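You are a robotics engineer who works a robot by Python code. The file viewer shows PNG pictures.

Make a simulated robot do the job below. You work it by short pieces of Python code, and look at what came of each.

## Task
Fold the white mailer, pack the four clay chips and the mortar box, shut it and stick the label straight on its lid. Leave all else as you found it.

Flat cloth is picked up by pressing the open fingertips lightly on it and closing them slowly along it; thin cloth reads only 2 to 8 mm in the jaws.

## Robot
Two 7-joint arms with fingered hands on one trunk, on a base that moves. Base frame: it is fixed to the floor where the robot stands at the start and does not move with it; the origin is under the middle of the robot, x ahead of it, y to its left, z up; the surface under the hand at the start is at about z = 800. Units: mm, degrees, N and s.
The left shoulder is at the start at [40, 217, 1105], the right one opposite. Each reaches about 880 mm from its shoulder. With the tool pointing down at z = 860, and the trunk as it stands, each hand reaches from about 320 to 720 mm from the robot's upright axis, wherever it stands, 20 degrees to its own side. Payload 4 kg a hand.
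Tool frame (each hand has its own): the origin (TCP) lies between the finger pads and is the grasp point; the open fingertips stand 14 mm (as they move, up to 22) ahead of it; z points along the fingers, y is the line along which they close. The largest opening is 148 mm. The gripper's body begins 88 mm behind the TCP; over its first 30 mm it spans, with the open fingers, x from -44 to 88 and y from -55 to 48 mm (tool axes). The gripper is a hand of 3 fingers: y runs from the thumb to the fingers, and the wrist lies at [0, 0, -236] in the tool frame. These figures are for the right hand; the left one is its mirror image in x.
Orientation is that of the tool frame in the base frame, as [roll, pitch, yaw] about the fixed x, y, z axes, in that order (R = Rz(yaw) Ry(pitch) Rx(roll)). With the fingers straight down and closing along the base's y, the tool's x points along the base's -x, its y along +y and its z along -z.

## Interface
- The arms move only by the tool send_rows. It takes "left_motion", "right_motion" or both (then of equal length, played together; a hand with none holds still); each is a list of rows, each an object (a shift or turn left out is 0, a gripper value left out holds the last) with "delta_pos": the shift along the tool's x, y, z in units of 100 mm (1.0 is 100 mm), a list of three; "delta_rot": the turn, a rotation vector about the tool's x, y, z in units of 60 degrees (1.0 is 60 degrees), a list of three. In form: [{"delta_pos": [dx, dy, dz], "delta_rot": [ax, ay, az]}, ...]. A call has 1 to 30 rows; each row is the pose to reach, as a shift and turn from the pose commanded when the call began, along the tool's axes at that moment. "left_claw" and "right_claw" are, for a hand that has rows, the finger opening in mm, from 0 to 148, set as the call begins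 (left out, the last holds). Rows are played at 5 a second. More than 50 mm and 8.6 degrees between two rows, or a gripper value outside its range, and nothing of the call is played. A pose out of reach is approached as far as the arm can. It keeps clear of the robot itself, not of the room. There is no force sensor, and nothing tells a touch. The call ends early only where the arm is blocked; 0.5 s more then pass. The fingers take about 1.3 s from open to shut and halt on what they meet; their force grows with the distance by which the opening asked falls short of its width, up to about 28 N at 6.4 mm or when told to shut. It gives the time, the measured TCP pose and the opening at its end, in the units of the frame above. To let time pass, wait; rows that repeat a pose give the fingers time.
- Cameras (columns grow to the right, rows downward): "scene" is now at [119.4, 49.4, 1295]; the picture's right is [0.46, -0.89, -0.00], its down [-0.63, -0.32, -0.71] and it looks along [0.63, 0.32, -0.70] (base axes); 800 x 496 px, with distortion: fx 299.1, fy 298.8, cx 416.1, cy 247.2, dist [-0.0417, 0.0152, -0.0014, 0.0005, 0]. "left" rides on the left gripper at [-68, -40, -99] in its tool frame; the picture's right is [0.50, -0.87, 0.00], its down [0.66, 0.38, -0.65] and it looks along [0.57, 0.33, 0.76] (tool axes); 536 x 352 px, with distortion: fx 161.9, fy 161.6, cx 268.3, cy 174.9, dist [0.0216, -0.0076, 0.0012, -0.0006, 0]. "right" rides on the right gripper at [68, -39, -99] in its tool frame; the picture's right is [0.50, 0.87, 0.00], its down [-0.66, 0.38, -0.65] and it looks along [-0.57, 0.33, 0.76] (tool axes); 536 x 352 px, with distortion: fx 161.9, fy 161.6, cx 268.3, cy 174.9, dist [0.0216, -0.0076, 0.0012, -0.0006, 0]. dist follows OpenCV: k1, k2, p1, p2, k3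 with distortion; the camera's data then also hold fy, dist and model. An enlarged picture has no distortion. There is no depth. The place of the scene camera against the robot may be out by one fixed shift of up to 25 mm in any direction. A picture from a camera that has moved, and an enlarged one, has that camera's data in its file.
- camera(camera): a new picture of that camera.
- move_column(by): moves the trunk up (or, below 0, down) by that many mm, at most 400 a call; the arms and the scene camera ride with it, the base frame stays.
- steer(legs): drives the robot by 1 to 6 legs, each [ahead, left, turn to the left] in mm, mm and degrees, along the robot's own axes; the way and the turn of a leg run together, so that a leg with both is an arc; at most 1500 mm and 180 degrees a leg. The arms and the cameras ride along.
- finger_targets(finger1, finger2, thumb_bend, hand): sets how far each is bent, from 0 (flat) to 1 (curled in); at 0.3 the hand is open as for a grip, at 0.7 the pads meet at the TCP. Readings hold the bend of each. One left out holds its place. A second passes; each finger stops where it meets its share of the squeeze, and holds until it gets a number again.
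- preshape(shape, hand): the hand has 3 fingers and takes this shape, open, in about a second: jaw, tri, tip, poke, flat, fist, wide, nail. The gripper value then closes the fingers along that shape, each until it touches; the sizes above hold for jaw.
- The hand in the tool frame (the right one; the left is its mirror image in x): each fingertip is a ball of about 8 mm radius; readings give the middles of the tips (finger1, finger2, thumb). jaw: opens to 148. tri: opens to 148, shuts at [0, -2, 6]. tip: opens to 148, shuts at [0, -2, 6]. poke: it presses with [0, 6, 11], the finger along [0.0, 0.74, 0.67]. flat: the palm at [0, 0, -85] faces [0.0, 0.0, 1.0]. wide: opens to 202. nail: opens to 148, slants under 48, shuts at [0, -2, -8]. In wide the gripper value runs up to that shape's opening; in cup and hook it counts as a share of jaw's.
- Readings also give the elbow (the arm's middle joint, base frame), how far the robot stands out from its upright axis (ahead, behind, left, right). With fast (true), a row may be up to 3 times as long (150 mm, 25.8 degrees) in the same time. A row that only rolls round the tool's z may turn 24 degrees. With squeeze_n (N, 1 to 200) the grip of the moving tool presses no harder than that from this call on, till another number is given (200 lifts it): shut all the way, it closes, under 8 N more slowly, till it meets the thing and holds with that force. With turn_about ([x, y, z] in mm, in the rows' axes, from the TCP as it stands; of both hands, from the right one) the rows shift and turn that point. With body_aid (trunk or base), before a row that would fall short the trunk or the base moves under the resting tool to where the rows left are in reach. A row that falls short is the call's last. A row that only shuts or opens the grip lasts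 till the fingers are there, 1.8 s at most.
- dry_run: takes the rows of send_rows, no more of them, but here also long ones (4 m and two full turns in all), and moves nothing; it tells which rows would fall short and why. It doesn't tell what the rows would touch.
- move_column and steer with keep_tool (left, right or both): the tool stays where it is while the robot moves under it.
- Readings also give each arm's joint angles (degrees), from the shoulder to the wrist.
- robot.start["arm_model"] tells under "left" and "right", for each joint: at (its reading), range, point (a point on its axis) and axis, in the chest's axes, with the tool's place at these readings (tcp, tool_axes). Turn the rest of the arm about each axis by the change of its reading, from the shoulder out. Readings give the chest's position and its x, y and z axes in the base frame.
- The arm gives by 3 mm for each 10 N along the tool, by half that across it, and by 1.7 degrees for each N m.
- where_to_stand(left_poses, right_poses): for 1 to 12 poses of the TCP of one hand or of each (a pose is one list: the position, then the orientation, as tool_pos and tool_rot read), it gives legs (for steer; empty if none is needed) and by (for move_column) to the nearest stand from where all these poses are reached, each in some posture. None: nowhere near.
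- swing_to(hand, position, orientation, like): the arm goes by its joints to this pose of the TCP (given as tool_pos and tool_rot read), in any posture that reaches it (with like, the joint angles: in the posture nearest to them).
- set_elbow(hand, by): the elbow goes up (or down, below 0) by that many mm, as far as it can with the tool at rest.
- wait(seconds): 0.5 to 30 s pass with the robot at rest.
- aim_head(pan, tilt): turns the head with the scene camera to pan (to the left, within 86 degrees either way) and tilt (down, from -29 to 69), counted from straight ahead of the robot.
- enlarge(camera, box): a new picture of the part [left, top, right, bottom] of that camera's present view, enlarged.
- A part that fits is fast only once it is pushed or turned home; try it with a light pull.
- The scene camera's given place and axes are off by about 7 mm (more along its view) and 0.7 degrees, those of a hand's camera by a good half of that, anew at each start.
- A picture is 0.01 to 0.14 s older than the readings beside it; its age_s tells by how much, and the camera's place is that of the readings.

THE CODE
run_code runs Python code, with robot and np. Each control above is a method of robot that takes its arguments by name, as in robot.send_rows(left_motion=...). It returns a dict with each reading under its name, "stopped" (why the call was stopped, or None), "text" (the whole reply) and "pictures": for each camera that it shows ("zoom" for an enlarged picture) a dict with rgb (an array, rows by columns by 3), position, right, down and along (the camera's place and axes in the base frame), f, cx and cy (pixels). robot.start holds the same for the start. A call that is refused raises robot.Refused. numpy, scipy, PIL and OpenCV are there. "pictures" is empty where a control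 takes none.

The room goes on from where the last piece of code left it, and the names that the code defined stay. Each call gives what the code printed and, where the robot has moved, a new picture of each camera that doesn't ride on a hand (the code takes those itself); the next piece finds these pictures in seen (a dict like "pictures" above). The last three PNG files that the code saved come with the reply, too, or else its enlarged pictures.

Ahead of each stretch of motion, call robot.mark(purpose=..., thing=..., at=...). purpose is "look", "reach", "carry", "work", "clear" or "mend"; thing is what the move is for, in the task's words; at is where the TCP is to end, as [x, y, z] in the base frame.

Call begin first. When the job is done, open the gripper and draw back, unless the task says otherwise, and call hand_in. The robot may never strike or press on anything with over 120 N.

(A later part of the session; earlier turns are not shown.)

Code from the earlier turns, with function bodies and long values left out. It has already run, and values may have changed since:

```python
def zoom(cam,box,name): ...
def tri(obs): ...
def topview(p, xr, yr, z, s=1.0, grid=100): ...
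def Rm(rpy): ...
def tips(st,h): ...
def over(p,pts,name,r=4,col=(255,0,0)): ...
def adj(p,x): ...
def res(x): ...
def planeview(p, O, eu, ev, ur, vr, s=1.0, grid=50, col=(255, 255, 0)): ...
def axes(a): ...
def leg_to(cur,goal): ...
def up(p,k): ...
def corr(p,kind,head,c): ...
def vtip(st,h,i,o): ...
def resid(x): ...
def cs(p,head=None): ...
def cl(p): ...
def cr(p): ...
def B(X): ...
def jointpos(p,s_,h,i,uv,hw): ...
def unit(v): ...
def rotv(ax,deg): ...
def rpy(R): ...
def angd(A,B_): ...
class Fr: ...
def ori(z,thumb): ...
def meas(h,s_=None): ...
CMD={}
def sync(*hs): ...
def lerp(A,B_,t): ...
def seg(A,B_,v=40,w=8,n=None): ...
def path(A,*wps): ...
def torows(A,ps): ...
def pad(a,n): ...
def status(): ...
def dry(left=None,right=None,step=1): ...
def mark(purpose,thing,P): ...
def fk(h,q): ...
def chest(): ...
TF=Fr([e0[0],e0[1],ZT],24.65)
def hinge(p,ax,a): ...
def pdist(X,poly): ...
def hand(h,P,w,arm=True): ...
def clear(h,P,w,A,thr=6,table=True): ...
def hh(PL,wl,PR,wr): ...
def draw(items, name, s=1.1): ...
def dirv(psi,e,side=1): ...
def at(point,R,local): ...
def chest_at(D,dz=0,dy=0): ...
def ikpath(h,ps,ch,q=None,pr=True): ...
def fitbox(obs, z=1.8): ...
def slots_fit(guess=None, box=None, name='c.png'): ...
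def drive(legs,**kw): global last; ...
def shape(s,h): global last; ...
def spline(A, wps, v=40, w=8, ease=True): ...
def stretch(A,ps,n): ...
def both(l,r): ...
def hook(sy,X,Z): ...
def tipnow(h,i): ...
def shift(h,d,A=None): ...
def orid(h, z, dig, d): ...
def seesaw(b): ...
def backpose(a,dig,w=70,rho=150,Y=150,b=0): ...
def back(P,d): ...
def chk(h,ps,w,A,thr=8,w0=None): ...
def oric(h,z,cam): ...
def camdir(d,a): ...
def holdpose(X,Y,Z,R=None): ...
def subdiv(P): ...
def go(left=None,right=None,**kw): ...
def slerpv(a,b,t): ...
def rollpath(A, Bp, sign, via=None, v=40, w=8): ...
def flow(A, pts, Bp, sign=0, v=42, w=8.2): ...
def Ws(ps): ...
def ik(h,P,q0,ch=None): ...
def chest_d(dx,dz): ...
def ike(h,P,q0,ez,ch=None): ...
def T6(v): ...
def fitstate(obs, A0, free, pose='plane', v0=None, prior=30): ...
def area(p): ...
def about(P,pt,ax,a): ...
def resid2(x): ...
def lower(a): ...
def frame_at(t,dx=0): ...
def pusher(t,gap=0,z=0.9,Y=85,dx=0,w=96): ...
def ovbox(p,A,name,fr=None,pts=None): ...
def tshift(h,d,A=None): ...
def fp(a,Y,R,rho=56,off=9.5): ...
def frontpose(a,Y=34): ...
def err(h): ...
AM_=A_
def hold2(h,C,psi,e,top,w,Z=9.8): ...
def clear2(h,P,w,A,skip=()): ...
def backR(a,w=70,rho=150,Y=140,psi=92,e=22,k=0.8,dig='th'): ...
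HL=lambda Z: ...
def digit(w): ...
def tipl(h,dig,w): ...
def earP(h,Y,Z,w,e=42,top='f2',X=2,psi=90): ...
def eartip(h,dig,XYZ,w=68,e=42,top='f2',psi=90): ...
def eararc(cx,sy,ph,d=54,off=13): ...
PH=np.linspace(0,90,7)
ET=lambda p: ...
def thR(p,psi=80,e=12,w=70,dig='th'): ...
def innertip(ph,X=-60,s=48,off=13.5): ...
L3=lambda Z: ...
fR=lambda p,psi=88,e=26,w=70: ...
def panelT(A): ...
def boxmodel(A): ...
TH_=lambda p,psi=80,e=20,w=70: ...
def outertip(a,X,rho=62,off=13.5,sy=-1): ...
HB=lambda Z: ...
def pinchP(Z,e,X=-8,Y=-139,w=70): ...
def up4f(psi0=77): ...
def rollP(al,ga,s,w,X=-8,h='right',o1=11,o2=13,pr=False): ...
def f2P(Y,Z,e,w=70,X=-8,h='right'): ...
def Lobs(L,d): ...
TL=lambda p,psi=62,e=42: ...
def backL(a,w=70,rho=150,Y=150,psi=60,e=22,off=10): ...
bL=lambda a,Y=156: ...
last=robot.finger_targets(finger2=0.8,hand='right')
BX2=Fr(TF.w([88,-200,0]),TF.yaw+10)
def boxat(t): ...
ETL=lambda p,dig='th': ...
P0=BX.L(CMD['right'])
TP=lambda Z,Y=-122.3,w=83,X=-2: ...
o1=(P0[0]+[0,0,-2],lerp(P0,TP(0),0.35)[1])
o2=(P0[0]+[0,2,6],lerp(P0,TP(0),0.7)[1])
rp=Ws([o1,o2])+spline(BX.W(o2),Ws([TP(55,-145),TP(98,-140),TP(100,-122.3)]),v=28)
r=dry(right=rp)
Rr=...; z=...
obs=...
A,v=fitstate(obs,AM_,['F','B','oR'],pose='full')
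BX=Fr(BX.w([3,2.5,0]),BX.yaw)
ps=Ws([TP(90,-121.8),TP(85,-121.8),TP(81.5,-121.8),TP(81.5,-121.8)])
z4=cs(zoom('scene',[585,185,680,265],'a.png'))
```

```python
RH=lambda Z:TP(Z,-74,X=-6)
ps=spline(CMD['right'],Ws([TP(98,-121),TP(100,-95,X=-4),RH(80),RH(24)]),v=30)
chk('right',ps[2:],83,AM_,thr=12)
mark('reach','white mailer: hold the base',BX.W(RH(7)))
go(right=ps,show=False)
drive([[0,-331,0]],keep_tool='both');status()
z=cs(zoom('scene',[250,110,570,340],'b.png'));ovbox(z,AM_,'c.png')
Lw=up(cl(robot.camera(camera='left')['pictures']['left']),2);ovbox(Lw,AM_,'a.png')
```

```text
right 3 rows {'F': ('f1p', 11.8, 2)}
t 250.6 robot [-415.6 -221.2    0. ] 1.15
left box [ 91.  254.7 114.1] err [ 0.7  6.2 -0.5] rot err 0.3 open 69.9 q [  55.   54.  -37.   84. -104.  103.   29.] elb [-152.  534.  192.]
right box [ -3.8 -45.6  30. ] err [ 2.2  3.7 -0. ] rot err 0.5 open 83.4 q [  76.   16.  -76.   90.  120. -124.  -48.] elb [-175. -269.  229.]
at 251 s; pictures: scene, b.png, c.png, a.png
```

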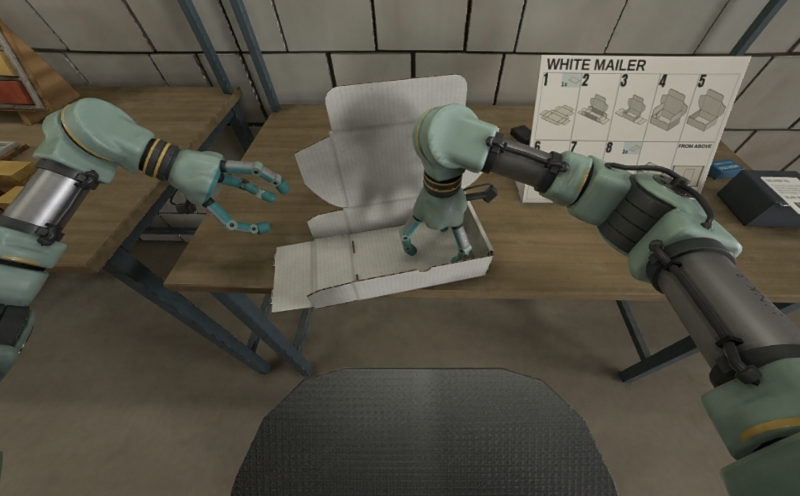

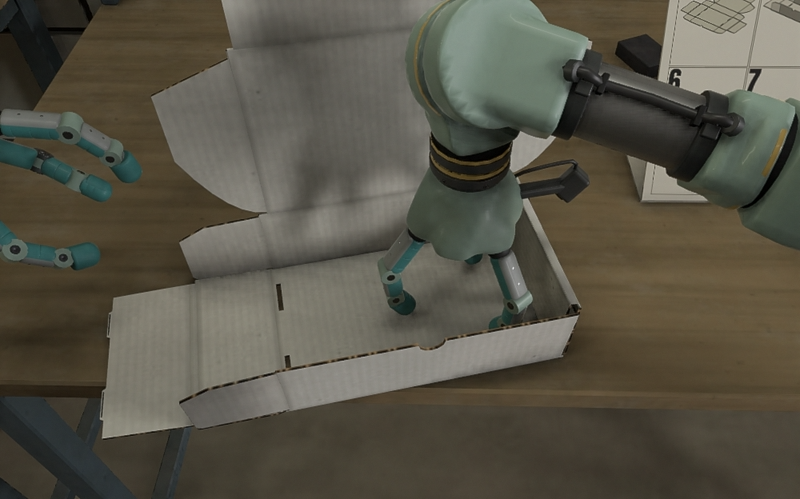

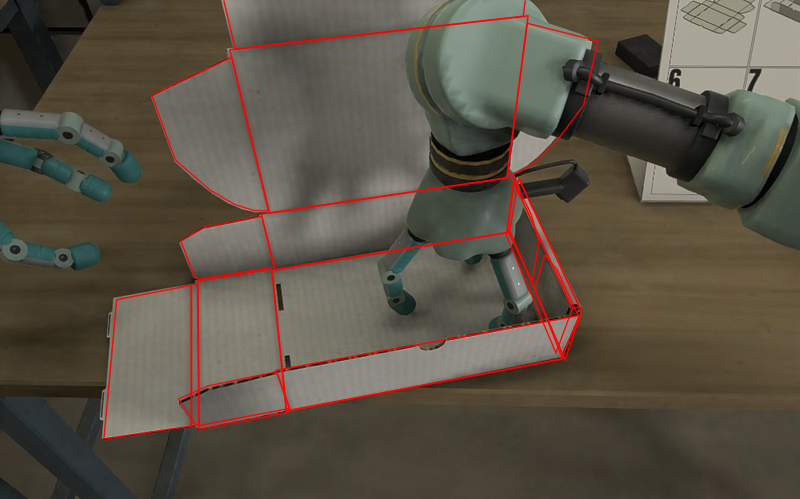

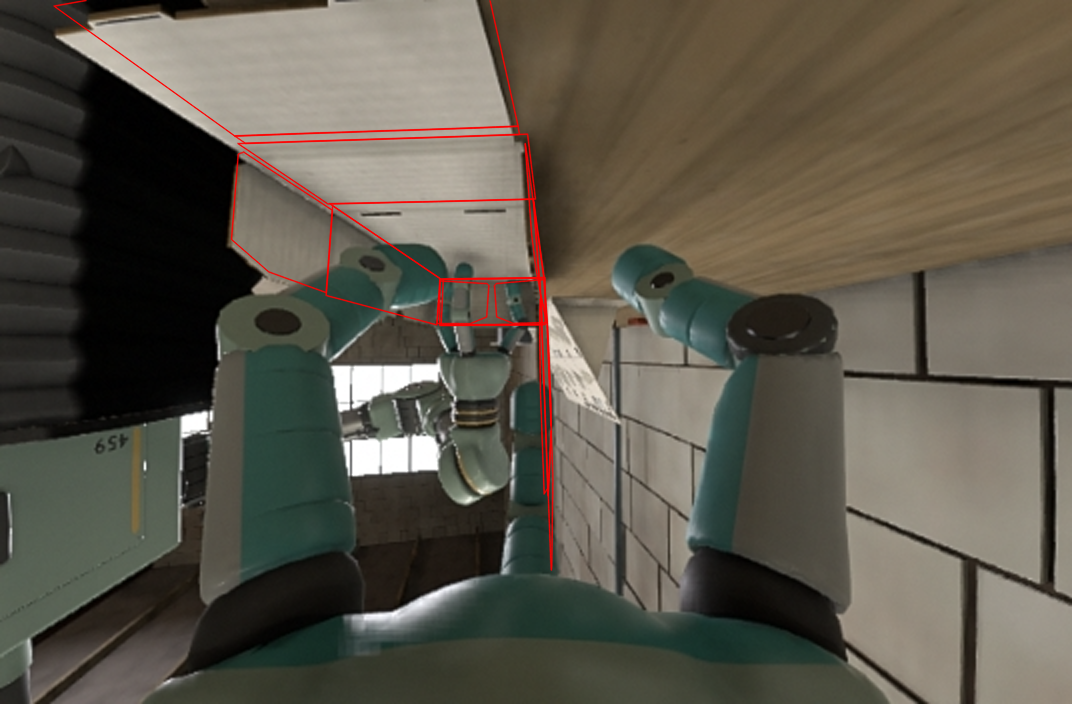

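```python
sync();BX=Fr(BX.w([-1.5,0,0]),BX.yaw)
RH=lambda Z:TP(Z,-80,X=-6)
rp=Ws([RH(17),RH(11),RH(6)])
lp=spline(CMD['left'],Ws([ETL([105,222,52]),ETL([103,182,30])]),v=32)
chk('left',lp,70,AM_,thr=18)
arcB=[ETL(eararc(83.5,1,p,56,12)) for p in PH]+[ETL([36,y,36]) for y in (117,102,90)]
for P,p in zip(arcB,list(PH)+[108,122,133]): print(p,clear2('left',P,70,dict(AM_,BL=p),[('BL','th')]),clear('left',P,70,dict(AM_,BL=p),8).get('BL'),hh(P,70,RH(13),83))
ET=lambda p:ETL(p,'f1')
tr=spline(BX.W(arcB[-1]),Ws([ET([-43,150,38]),ET([-56,205,36]),ET([-82,222,32]),ET([-104,205,29]),ET([-104,181,27])]),v=28)
chk('left',tr[1:],70,dict(AM_,BL=62),thr=14)
dry(lp+Ws(arcB)+tr,rp);
```

```text
left 4 rows {'dL': ('f2p', 9.7, 3), 'BL': ('thT', 11.0, 2), 'B': ('f2T', 17.3, 3)}
0.0 (16.8, 'f1T', 'oL') ('thT', 4.3) ('f2T', 'f2p', 122.9)
15.0 (16.8, 'thT', 'oL') ('thT', 4.4) ('f2T', 'f2p', 117.8)
30.0 (18.3, 'thT', 'oL') ('thT', 4.3) ('f2T', 'f2p', 110.6)
45.0 (20.4, 'thT', 'oL') ('thT', 4.1) ('f2T', 'f2p', 101.5)
60.0 (22.6, 'thT', 'oL') ('thT', 3.9) ('f2T', 'f2p', 90.7)
75.0 (14.9, 'f1p', 'FL') ('thT', 3.6) ('f2T', 'f2p', 78.5)
90.0 (10.0, 'f1p', 'FL') ('thT', 3.4) ('f2T', 'f2p', 65.2)
108 (18.4, 'f1p', 'FL') ('thT', 0.6) ('f2T', 'f2p', 48.3)
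122 (18.4, 'f1p', 'FL') ('thT', -1.2) ('f2T', 'f2p', 34.2)
133 (18.4, 'f1p', 'FL') ('thT', -0.5) ('f2T', 'f2p', 23.4)
left 7 rows {'FL': ('f2T', 10.1, 6), 'BL': ('thd', -8.3, 0)}
every row is in reach
left fingertips at the last pose, as now bent (base frame): [[63.0, 423.0, 825.0], [119.0, 411.0, 873.0], [121.0, 468.0, 825.0]]
right fingertips at the last pose, as now bent (base frame): [[267.0, 251.0, 803.0], [255.0, 336.0, 803.0], [335.0, 305.0, 803.0]]
at 251 s; pictures: scene
```

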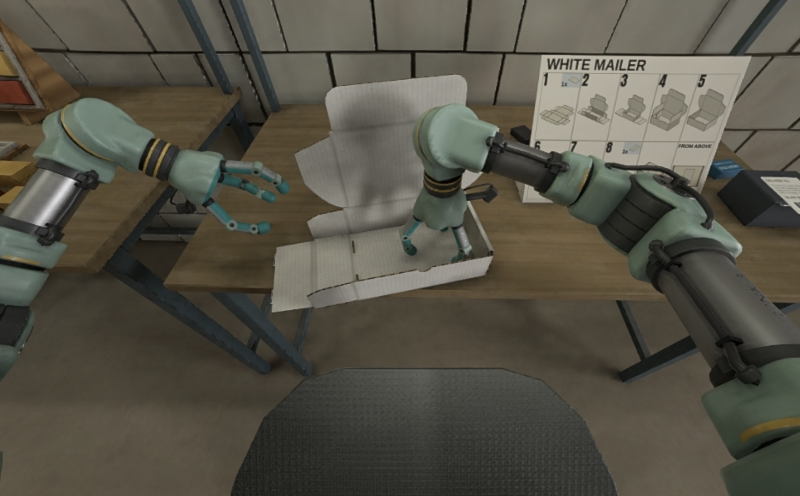

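```python
arcB[-1]=ETL([36,94,36])
mark('reach','white mailer: back left ear',lp[-1])
go(left=lp,right=rp)
mark('work','white mailer: fold the back left ear in',BX.W(arcB[-1]))
if go(left=Ws(arcB),show=True):
    z=cs(zoom('scene',[280,180,500,330],'a.png'));ovbox(z,dict(AM_,BL=131),'a.png')
    tr=spline(CMD['left'],Ws([ET([-43,150,38]),ET([-56,205,36]),ET([-82,222,32]),ET([-104,205,29]),ET([-104,181,27])]),v=28)
    mark('reach','white mailer: front left ear',tr[-1])
    go(left=tr)
    z=cs(zoom('scene',[250,180,500,340],'b.png'));ovbox(z,dict(AM_,BL=62),'b.png')
    Lw=up(cl(robot.camera(camera='left')['pictures']['left']),2);ovbox(Lw,dict(AM_,BL=62),'c.png')
```

```text
left box [ 65.9 170.2  50.1] err [-0.7 -2.2  0.5] rot err 0.2 open 69.9 q [  45.   47.  -36.   95. -110.   88.   47.] elb [-153.  505.  135.]
right box [ -6.7 -55.2  19.6] err [-0.7  0.1  7.6] rot err 0.6 open 82.8 q [  75.   17.  -76.   90.  119. -124.  -49.] elb [-179. -276.  219.]
left box [-0.8 80.5 56.2] err [-0.5 -4.   0.6] rot err 0.2 open 68.6 q [  43.   40.  -38.  112. -122.   86.   68.] elb [-149.  468.  107.]
right box [ -7.  -55.5  19.2] err [-1.  -0.3  7.2] rot err 0.7 open 82.8 q [  75.   17.  -76.   90.  119. -124.  -49.] elb [-176. -277.  219.]
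left box [-68.1 167.6  47.2] err [-0.4 -3.8  0.6] rot err 0.1 open 69.9 q [  27.   56.  -28.  126. -113.   79.   68.] elb [-225.  560.  126.]
right box [ -6.8 -55.3  19.2] err [-0.8 -0.   7.2] rot err 0.3 open 82.9 q [  75.   17.  -76.   91.  118. -124.  -49.] elb [-176. -277.  219.]
at 258 s; pictures: scene, a.png, b.png, c.png
```

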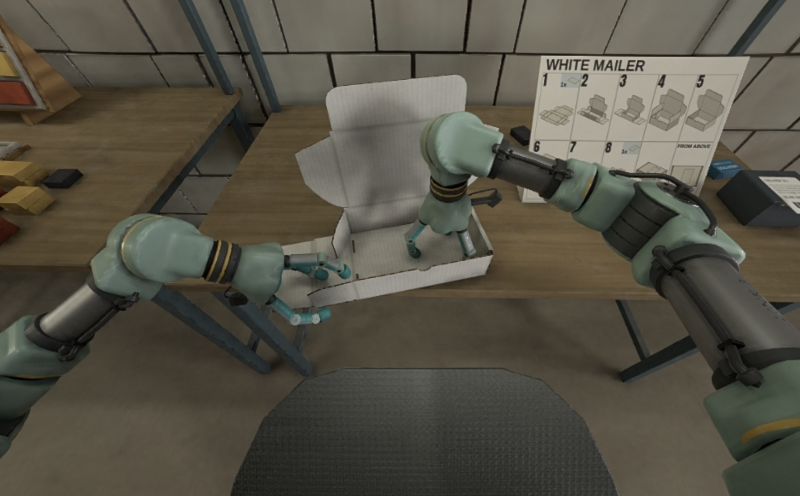

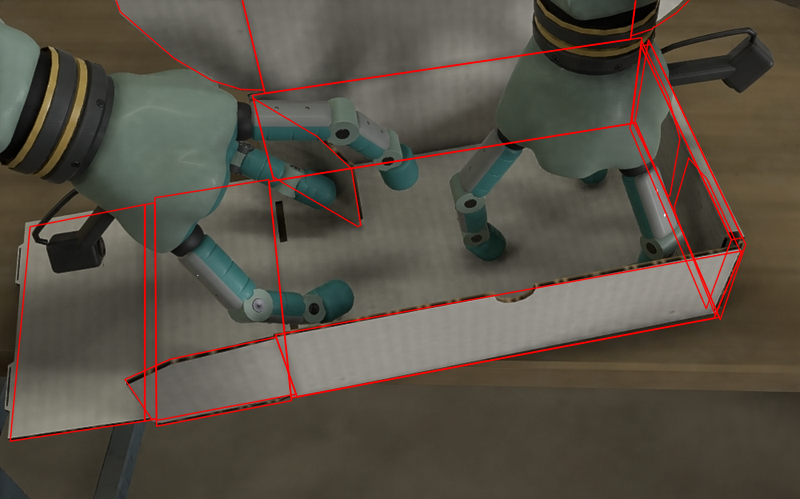

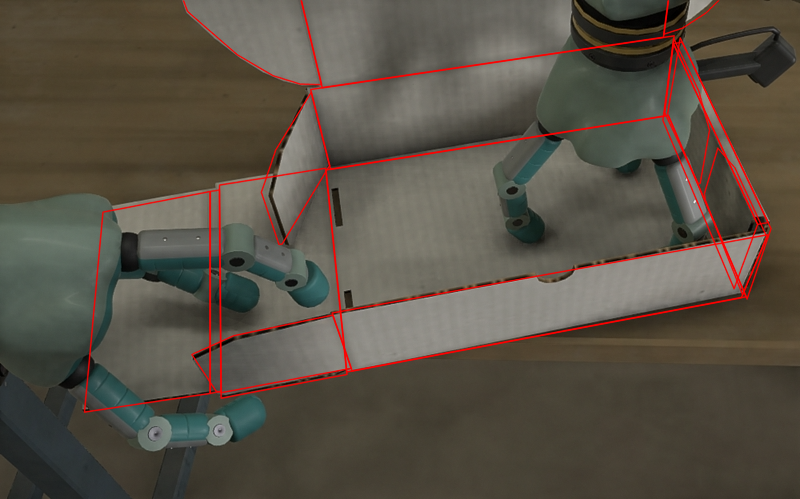

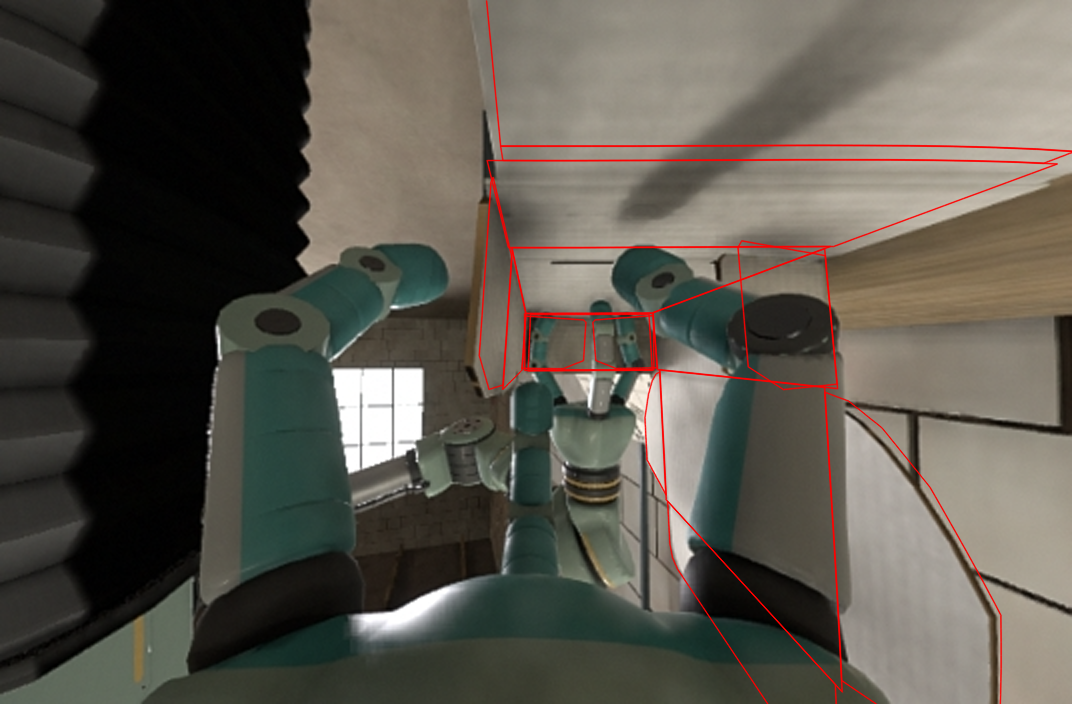

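```python
CMD['left']=shift('left',[-0.5,-3.8,0.5])
arcF=[ET(p) for p in ([-97,181,27],[-82,185,27],[-66,184,29],[-50,177,31],[-40,165,33],[-37,149,35],[-37,133,36],[-37,117,36],[-37,102,36],[-37,89,36])]
mark('work','white mailer: fold both left ears in',BX.W(arcF[-1]))
go(left=Ws(arcF))
A=dict(AM_,BL=135,FL=135)
z=cs(zoom('scene',[280,180,500,330],'a.png'));ovbox(z,A,'b.png')
Lw=up(cl(robot.camera(camera='left')['pictures']['left']),2);ovbox(Lw,A,'c.png')
```

```text
left box [ 1.1 81.5 55.6] err [ 1.7  2.1 -0. ] rot err 0.1 open 69.7 q [  44.   41.  -40.  112. -121.   85.   69.] elb [-149.  471.  110.]
right box [ -6.6 -55.1  19.3] err [-0.6  0.2  7.3] rot err 0.6 open 83.4 q [  75.   17.  -76.   90.  119. -123.  -49.] elb [-177. -275.  220.]
at 261 s; pictures: scene, a.png, b.png, c.png
```

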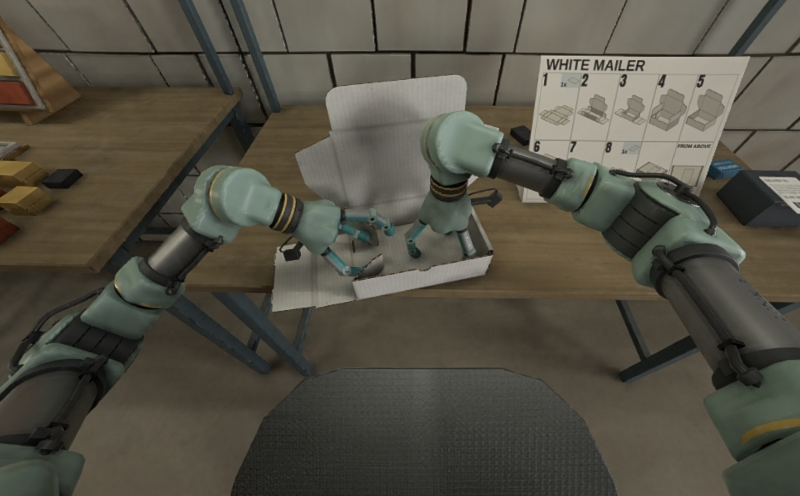

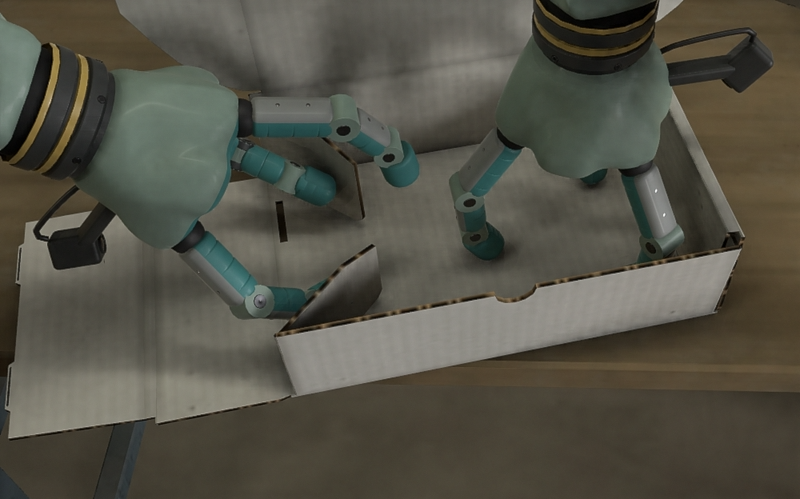

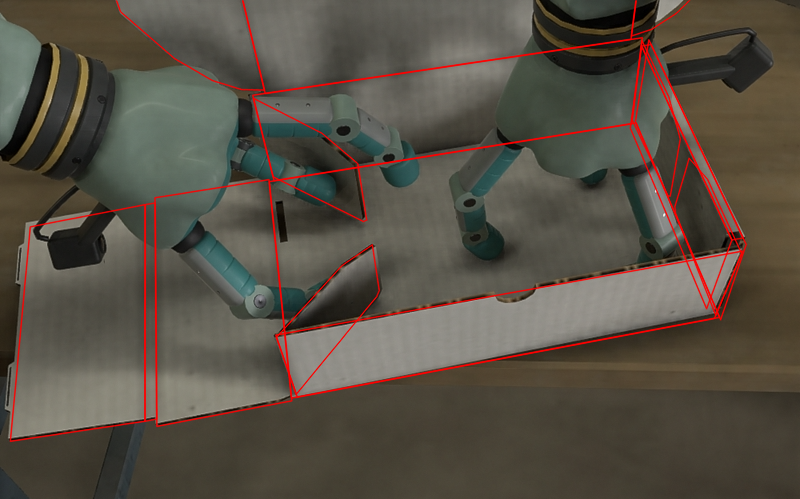

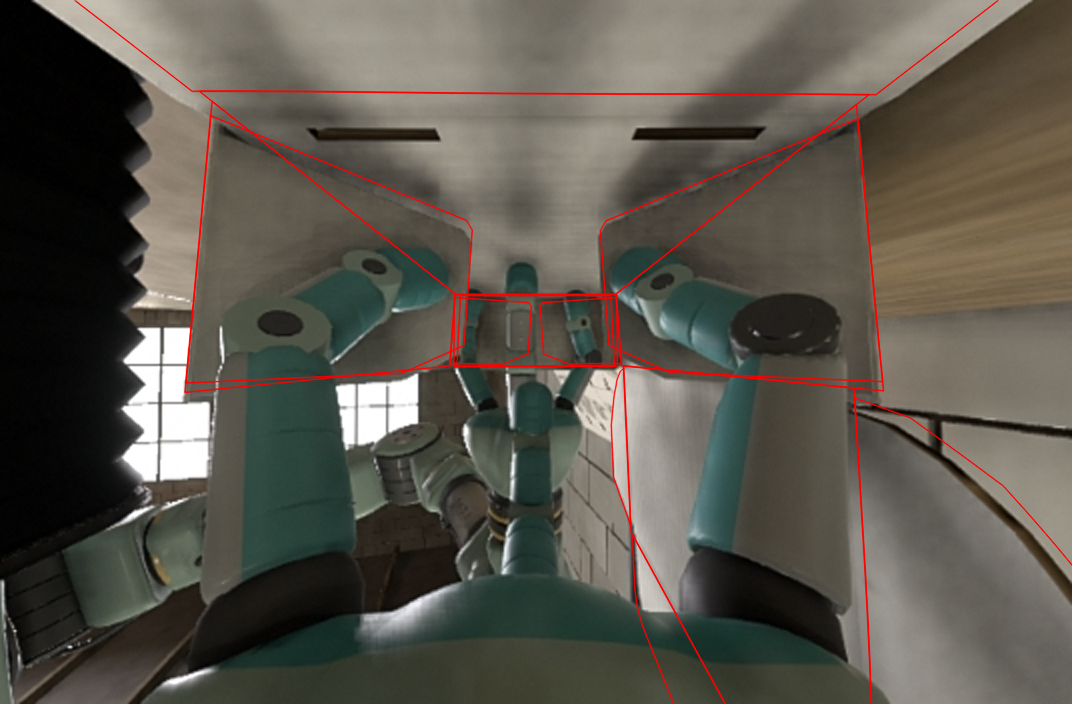

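```python
AM_.update(FL=79,BL=79)
def f2L(X,Y,Z,e,roll=0,psi=90,w=70):
    zz=dirv(psi,e,1);upv=unit(np.array([0,0,1.])-zz*zz[2]);bk=np.cross(upv,zz);bk*=np.sign(bk[0]);a=np.radians(roll)
    return at([X,Y,Z],orid('left',zz,'f2',upv*np.cos(a)+bk*np.sin(a)),tipl('left','f2',w))
def lift(a,rho=124,off=12):
    a=np.radians(a);return 125.7+rho*np.cos(a)+off*np.sin(a),0.9+rho*np.sin(a)-off*np.cos(a)
AL=[0,12,25,38,50,61,71,81,90]
LU=[f2L(np.interp(a,[0,38,90],[-62,-58,-10]),*lift(a,124,np.interp(a,[0,30,90],[15,12,10])),np.interp(a,[0,90],[12,22]),np.interp(a,[0,25,90],[80,75,0])) for a in AL]
for P,a in zip(LU,AL): print(a,clear2('left',P,70,dict(AM_,oL=a,FL=max(79,a),BL=max(79,a)),[('iL','f2')]),clear('left',P,70,dict(AM_,oL=a),14))
P0=BX.L(CMD['left']);Ppre=f2L(-112,254,-18,12,80);Pin=f2L(-62,250,-19,12,80)
l1=Ws([(P0[0]+[0,45,0],P0[1]),(P0[0]+[0,90,6],P0[1])])
l2=spline(l1[-1],Ws([(np.array([-70,225,85.]),lerp(P0,Ppre,0.45)[1]),(np.array([-150,250,45.]),lerp(P0,Ppre,0.92)[1]),Ppre,Pin]),v=36)
chk('left',l2,70,AM_,thr=18);print(np.round([BX.l(p[0]) for p in l2]))
RO=[f2L(-8,y,z,e) for y,z,e in ((122,126,28),(108,121,36),(91,107,48),(83,87,60),(80,72,66),(77.5,60,73),(76,48,80),(77,36,86))]
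for P,ph in zip(RO,(14,30,58,90,105,117,128,140)): print(ph,clear2('left',P,70,dict(AM_,oL=90,FL=90,BL=90,iL=ph),[('iL','f2')]),hh(P,70,RH(13),83))
dry(l1+l2+Ws(LU));dry(l1+l2[::2]+Ws(LU[::2]+RO))
ikpath('left',l1+l2+Ws(LU+RO),chest());
```

```text
0 (38.0, 'f2T', 'sL') {'iL': ('f2m', -3.3)}
12 (37.6, 'f2T', 'sL') {'iL': ('f2m', -0.3)}
25 (37.2, 'f2T', 'sL') {'iL': ('f2m', 2.6)}
38 (37.0, 'f2T', 'sL') {'iL': ('f2T', 2.8)}
50 (36.9, 'f2T', 'sL') {'iL': ('f2T', 2.4)}
61 (35.1, 'f1T', 'iL') {'iL': ('f2T', 2.1)}
71 (31.4, 'f1T', 'iL') {'iL': ('f2T', 1.7)}
81 (29.8, 'f1T', 'oL') {'iL': ('f2T', 1.4)}
90 (25.3, 'f1T', 'oL') {'iL': ('f2T', 1.1)}
left 14 rows {'iL': ('f2m', 0.8, 13), 'table': ('f2p', 14.5, 13)}
[[ -15.  181.   71.]
 [ -29.  193.   77.]
 [ -43.  204.   82.]
 [ -56.  214.   84.]
 [ -69.  224.   85.]
 [ -84.  233.   84.]
 [-101.  238.   79.]
 [-119.  242.   72.]
 [-136.  245.   62.]
 [-147.  248.   50.]
 [-153.  253.   25.]
 [-155.  258.   -8.]
 [-138.  261.  -25.]
 [-104.  257.  -25.]]
14 (17.7, 'f1T', 'oL') ('f2T', 'f2p', 109.0)
30 (11.3, 'f1T', 'oL') ('f2T', 'f2p', 94.4)
58 (4.3, 'f1T', 'oL') ('f2T', 'f2p', 72.7)
90 (4.2, 'f1T', 'oL') ('f2T', 'f2p', 57.5)
105 (4.3, 'f1T', 'oL') ('f2d', 'f2p', 51.3)
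117 (4.6, 'f1T', 'oL') ('f2m', 'f2p', 44.2)
128 (4.9, 'f1T', 'oL') ('f2m', 'f2p', 38.0)
140 (6.7, 'f1T', 'oL') ('f2m', 'f2p', 32.6)
every row is in reach
left fingertips at the last pose, as now bent (base frame): [[120.0, 444.0, 864.0], [164.0, 448.0, 923.0], [177.0, 489.0, 864.0]]
every row is in reach
left fingertips at the last pose, as now bent (base frame): [[133.0, 430.0, 830.0], [202.0, 403.0, 834.0], [191.0, 476.0, 830.0]]
    0 [  41.   46.  -36.  111. -115.   85.   63.] 0.0 elbow [-167.  503.  120.]
    8 [ -0.  61.  -2. 119. -81.  77.  86.] 0.0 elbow [-311.  605.  128.]
    16 [-12.  50.  -1. 103. -75.  78.  89.] 0.0 elbow [-367.  576.   68.]
    24 [ 24.  47. -17. 109. -95.  77.  48.] 0.0 elbow [-226.  528.   85.]
    27 [  48.   46.  -38.  115. -121.   94.   67.] 0.0 elbow [-147.  497.  142.]
    32 [  73.   33.  -72.  108. -142.  122.   72.] 0.0 elbow [-68. 404. 221.]
at 261 s; pictures: scene
```

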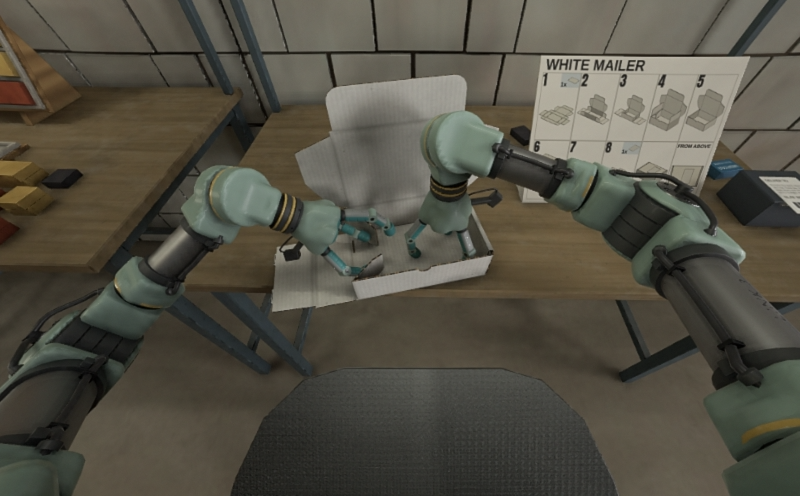

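```python
go(left=[shift('left',[-1,-2.5,0])],show=True)
last=robot.wait(seconds=8)
P0=BX.L(CMD['left']);Ppre=f2L(-112,254,-24,12,86);Pin=f2L(-62,250,-24,12,86)
l1=Ws([(P0[0]+[0,45,0],P0[1]),(P0[0]+[0,90,6],P0[1])])
l2=spline(l1[-1],Ws([(np.array([-70,225,85.]),lerp(P0,Ppre,0.45)[1]),(np.array([-150,250,45.]),lerp(P0,Ppre,0.92)[1]),Ppre,Pin]),v=36)
chk('left',l2,70,AM_,thr=18)
mark('reach','white mailer: left side wall, under its overhanging corner',l2[-1])
go(left=l1+l2)
print(BX.l(tips(last,'left')).round(1))
z=cs(zoom('scene',[240,180,460,350],'a.png'));ovbox(z,AM_,'b.png')
Lw=up(cl(robot.camera(camera='left')['pictures']['left']),2);ovbox(Lw,AM_,'c.png')
```

```text
left box [ 0.  78.  55.5] err [ 1.7  1.1 -0.1] rot err 0.1 open 70.2 q [  44.   40.  -40.  112. -121.   85.   69.] elb [-147.  467.  109.]
right box [ -6.5 -55.   19.4] err [-0.5  0.3  7.4] rot err 0.5 open 83.4 q [  75.   17.  -76.   91.  119. -124.  -49.] elb [-176. -275.  217.]
left 14 rows {'iL': ('f2m', 6.9, 13), 'table': ('f2p', 14.4, 13)}
left box [-104.9  256.5  -25.3] err [-0.  -0.   0.4] rot err 0.2 open 70.3 q [-12.  50.  -2. 103. -75.  77.  94.] elb [-366.  577.   71.]
right box [ -6.6 -55.2  19.4] err [-0.6  0.1  7.4] rot err 0.3 open 82.9 q [  75.   17.  -76.   90.  119. -123.  -49.] elb [-180. -274.  218.]
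[[-128.2  243.3    8.5]
 [ -62.3  250.1  -24.4]
 [-124.7  258.3  -64. ]]
at 273 s; pictures: scene, a.png, b.png, c.png
```

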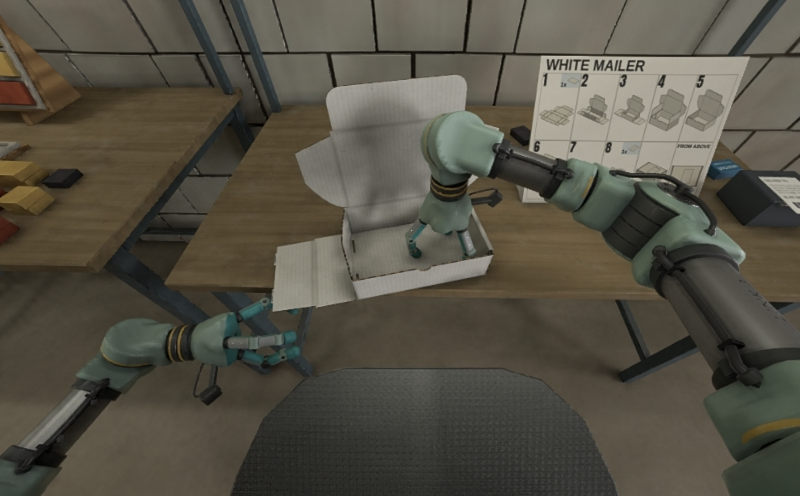

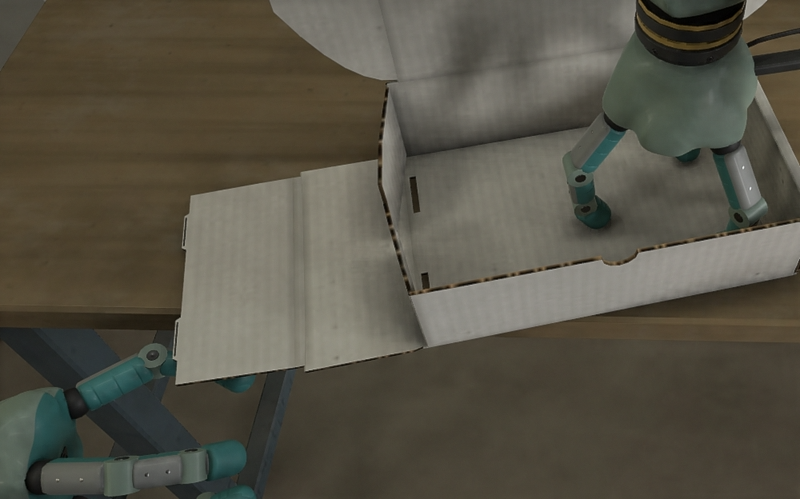

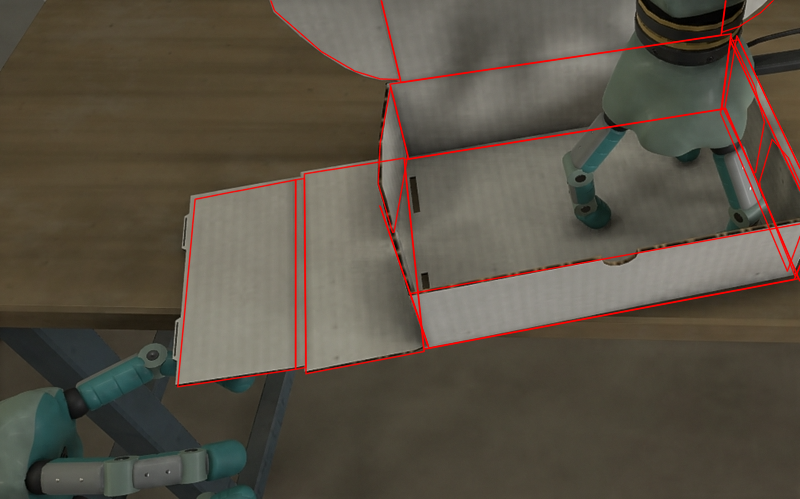

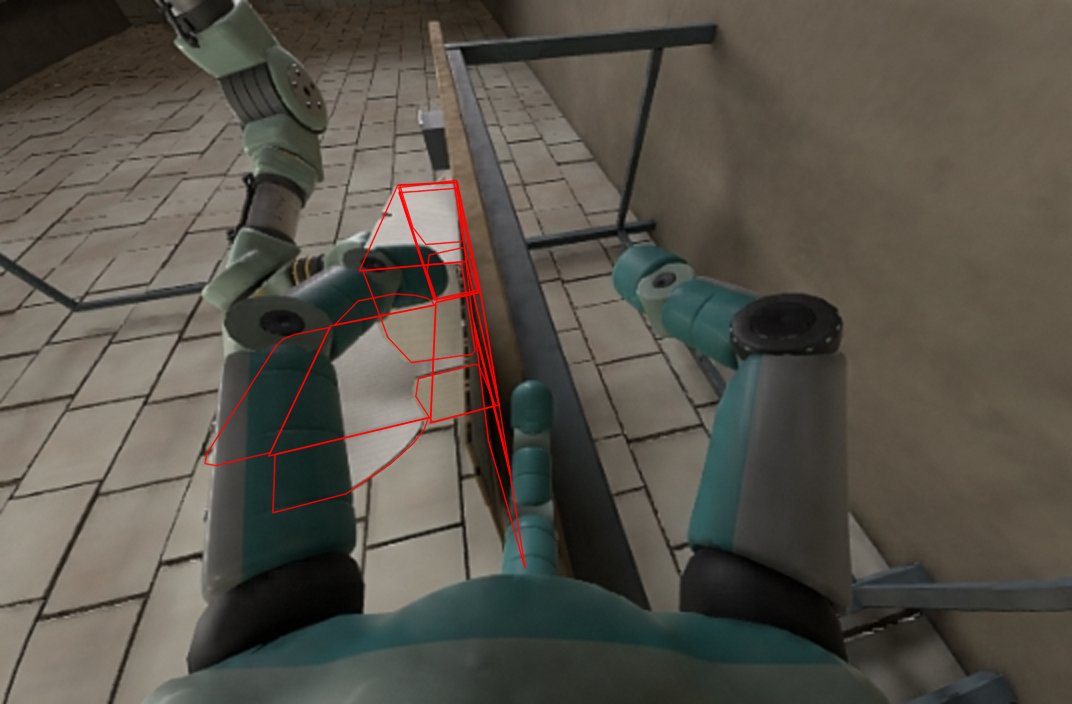

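```python
LU=[f2L(np.interp(a,[0,38,90],[-62,-58,-10]),*lift(a,124,np.interp(a,[0,30,90],[15,12,10])),np.interp(a,[0,90],[12,22]),np.interp(a,[0,25,90],[86,78,0])) for a in AL]
mark('work','white mailer: raise the left side wall',BX.W(LU[-1]))
go(left=Ws(LU[:4]))
A=dict(AM_,oL=38,FL=83,BL=83)
z=cs(zoom('scene',[240,160,460,330],'a.png'));ovbox(z,A,'b.png')
Lw=up(cl(robot.camera(camera='left')['pictures']['left']),2);ovbox(Lw,A,'c.png')
```

```text
left box [-95.5 242.3  49.7] err [ 0.6  0.3 -0.8] rot err 0.2 open 70.0 q [ -9.  55.   3. 116. -78.  74.  91.] elb [-347.  592.   95.]
right box [ -6.7 -55.2  19.3] err [-0.7  0.1  7.3] rot err 0.4 open 83.0 q [  75.   17.  -76.   90.  118. -124.  -49.] elb [-177. -273.  217.]
at 275 s; pictures: scene, a.png, b.png, c.png
```

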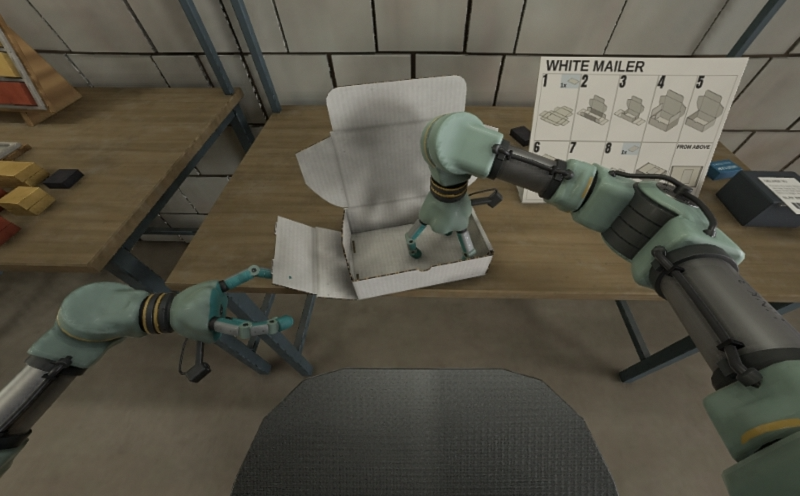

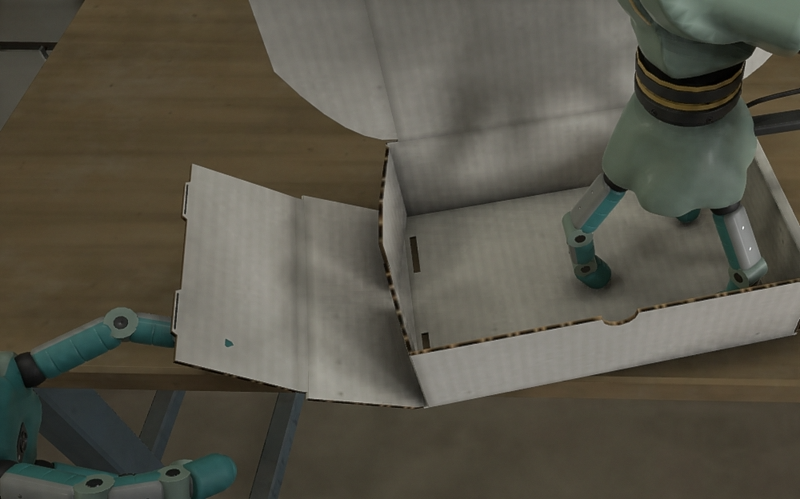

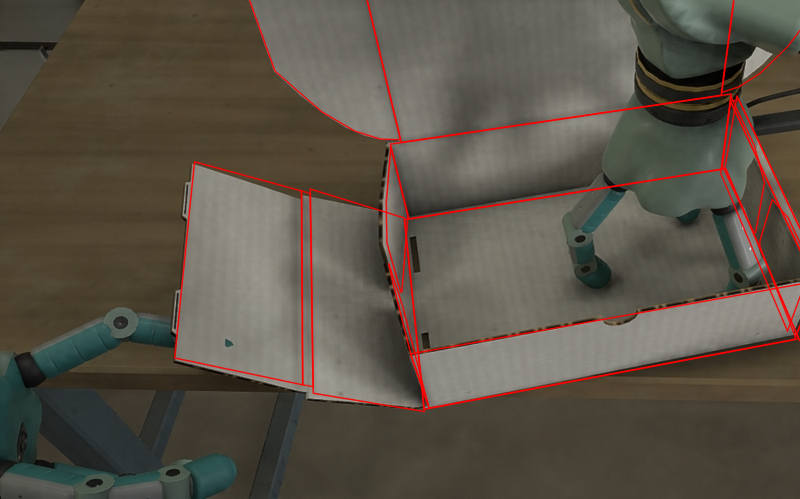

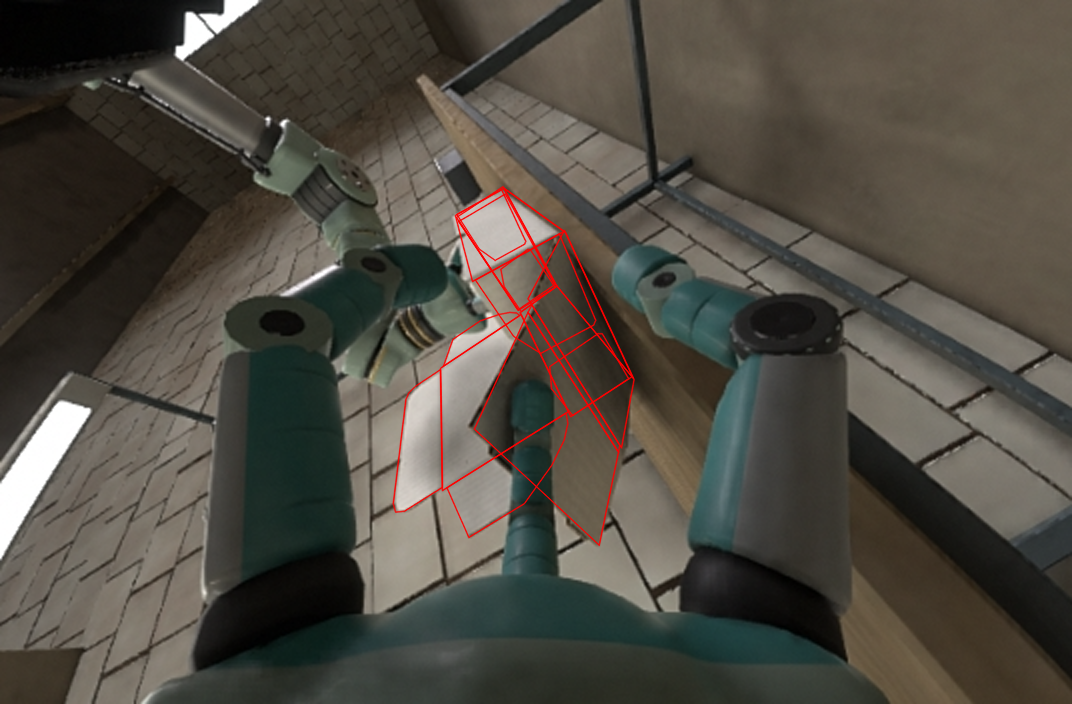

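```python
go(left=Ws(LU[4:6]))
A=dict(AM_,oL=58,iL=8,FL=86,BL=86)
z=cs(zoom('scene',[240,160,460,330],'a.png'));ovbox(z,A,'b.png')
Lw=up(cl(robot.camera(camera='left')['pictures']['left']),2);ovbox(Lw,A,'c.png')
```

```text
left box [-62.8 211.8  71.9] err [-1.5 -0.6 -0.6] rot err 0.1 open 70.4 q [  4.  53.  -4. 116. -85.  75.  73.] elb [-301.  578.   88.]
right box [ -6.6 -55.2  19.5] err [-0.6  0.1  7.5] rot err 0.5 open 83.0 q [  75.   17.  -76.   90.  119. -124.  -49.] elb [-177. -273.  217.]
at 277 s; pictures: scene, a.png, b.png, c.png
```

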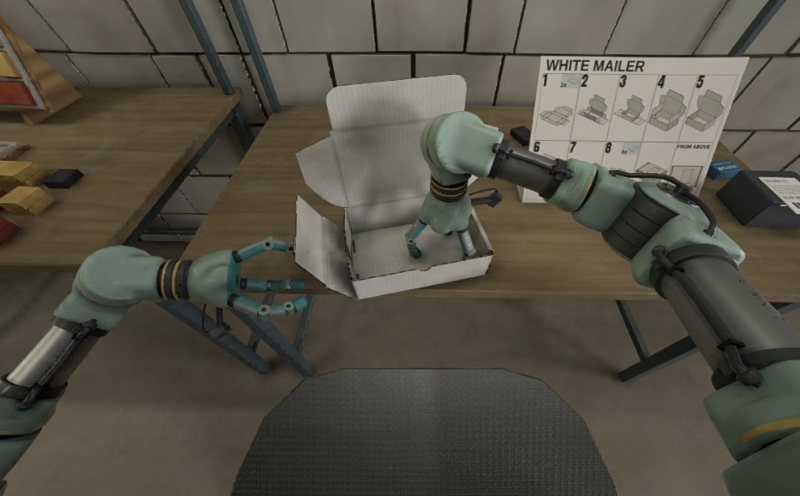

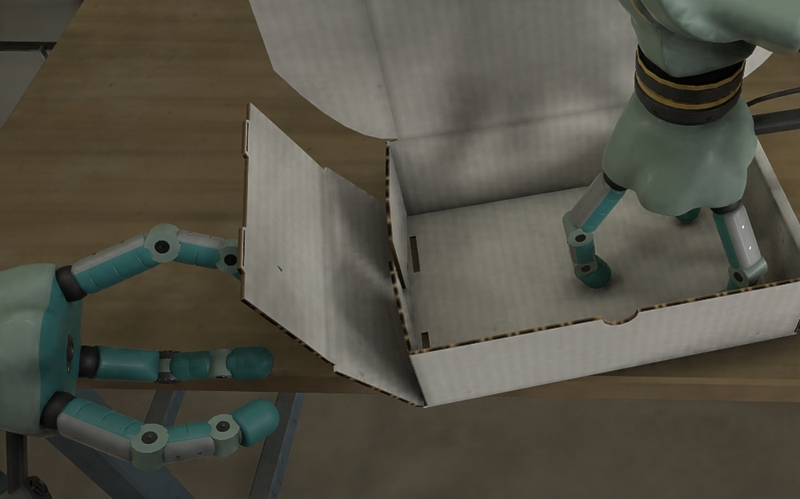

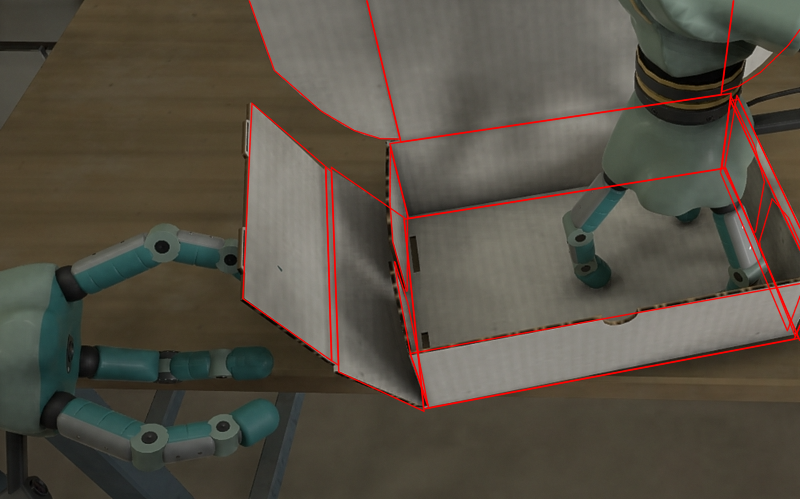

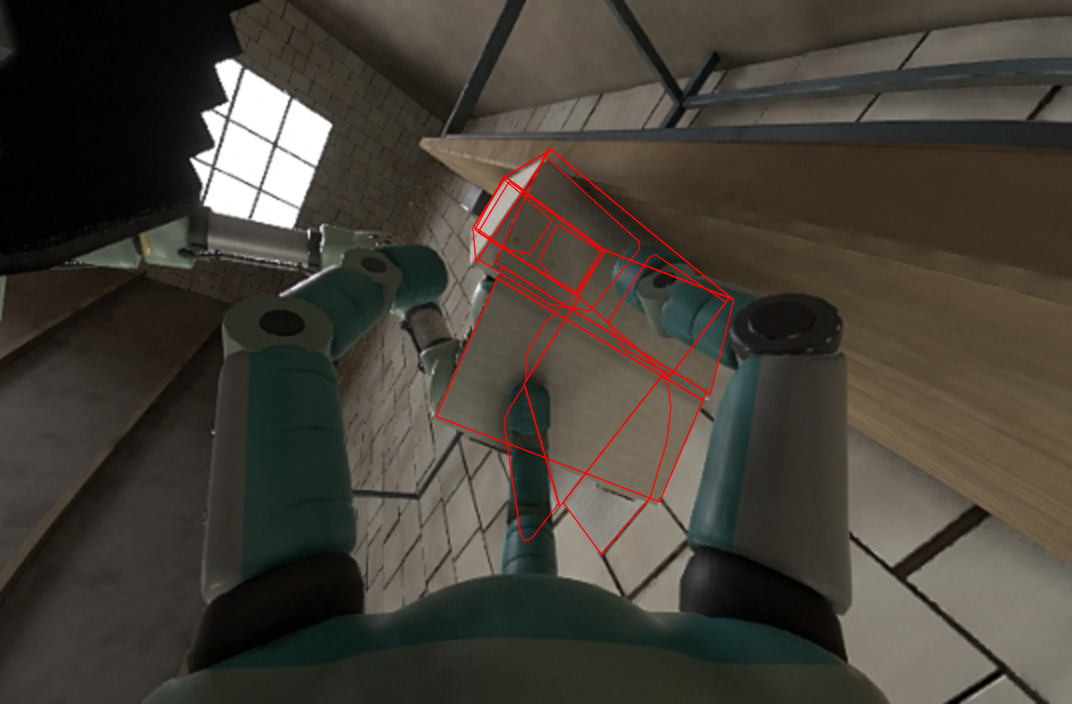

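```python
ps=spline(CMD['left'],Ws(LU[6:]+RO[:3]),v=24,w=8)
print(len(ps))
mark('work','white mailer: left side wall up, inner wall rolled in',BX.W(RO[-1]))
go(left=ps)
print(BX.l(tips(last,'left')).round(1))
A=dict(AM_,oL=90,iL=56,FL=91,BL=91)
z=cs(zoom('scene',[260,160,480,330],'a.png'));ovbox(z,A,'b.png')
Rr=up(cr(robot.camera(camera='right')['pictures']['right']),2);ovbox(Rr,A,'c.png')
```

```text
8
left box [ -7.2 127.9  82.6] err [ 0.8  0.9 -0.1] rot err 0.3 open 70.4 q [  48.   47.  -40.  116. -119.   92.   69.] elb [-147.  504.  148.]
right box [ -6.7 -55.1  19.4] err [-0.7  0.2  7.4] rot err 0.4 open 82.8 q [  75.   17.  -76.   90.  119. -123.  -49.] elb [-178. -274.  220.]
[[-44.6 139.2  64.4]
 [ -7.3  91.9 108.2]
 [ 29.5 140.3  62.8]]
at 279 s; pictures: scene, a.png, b.png, c.png
```

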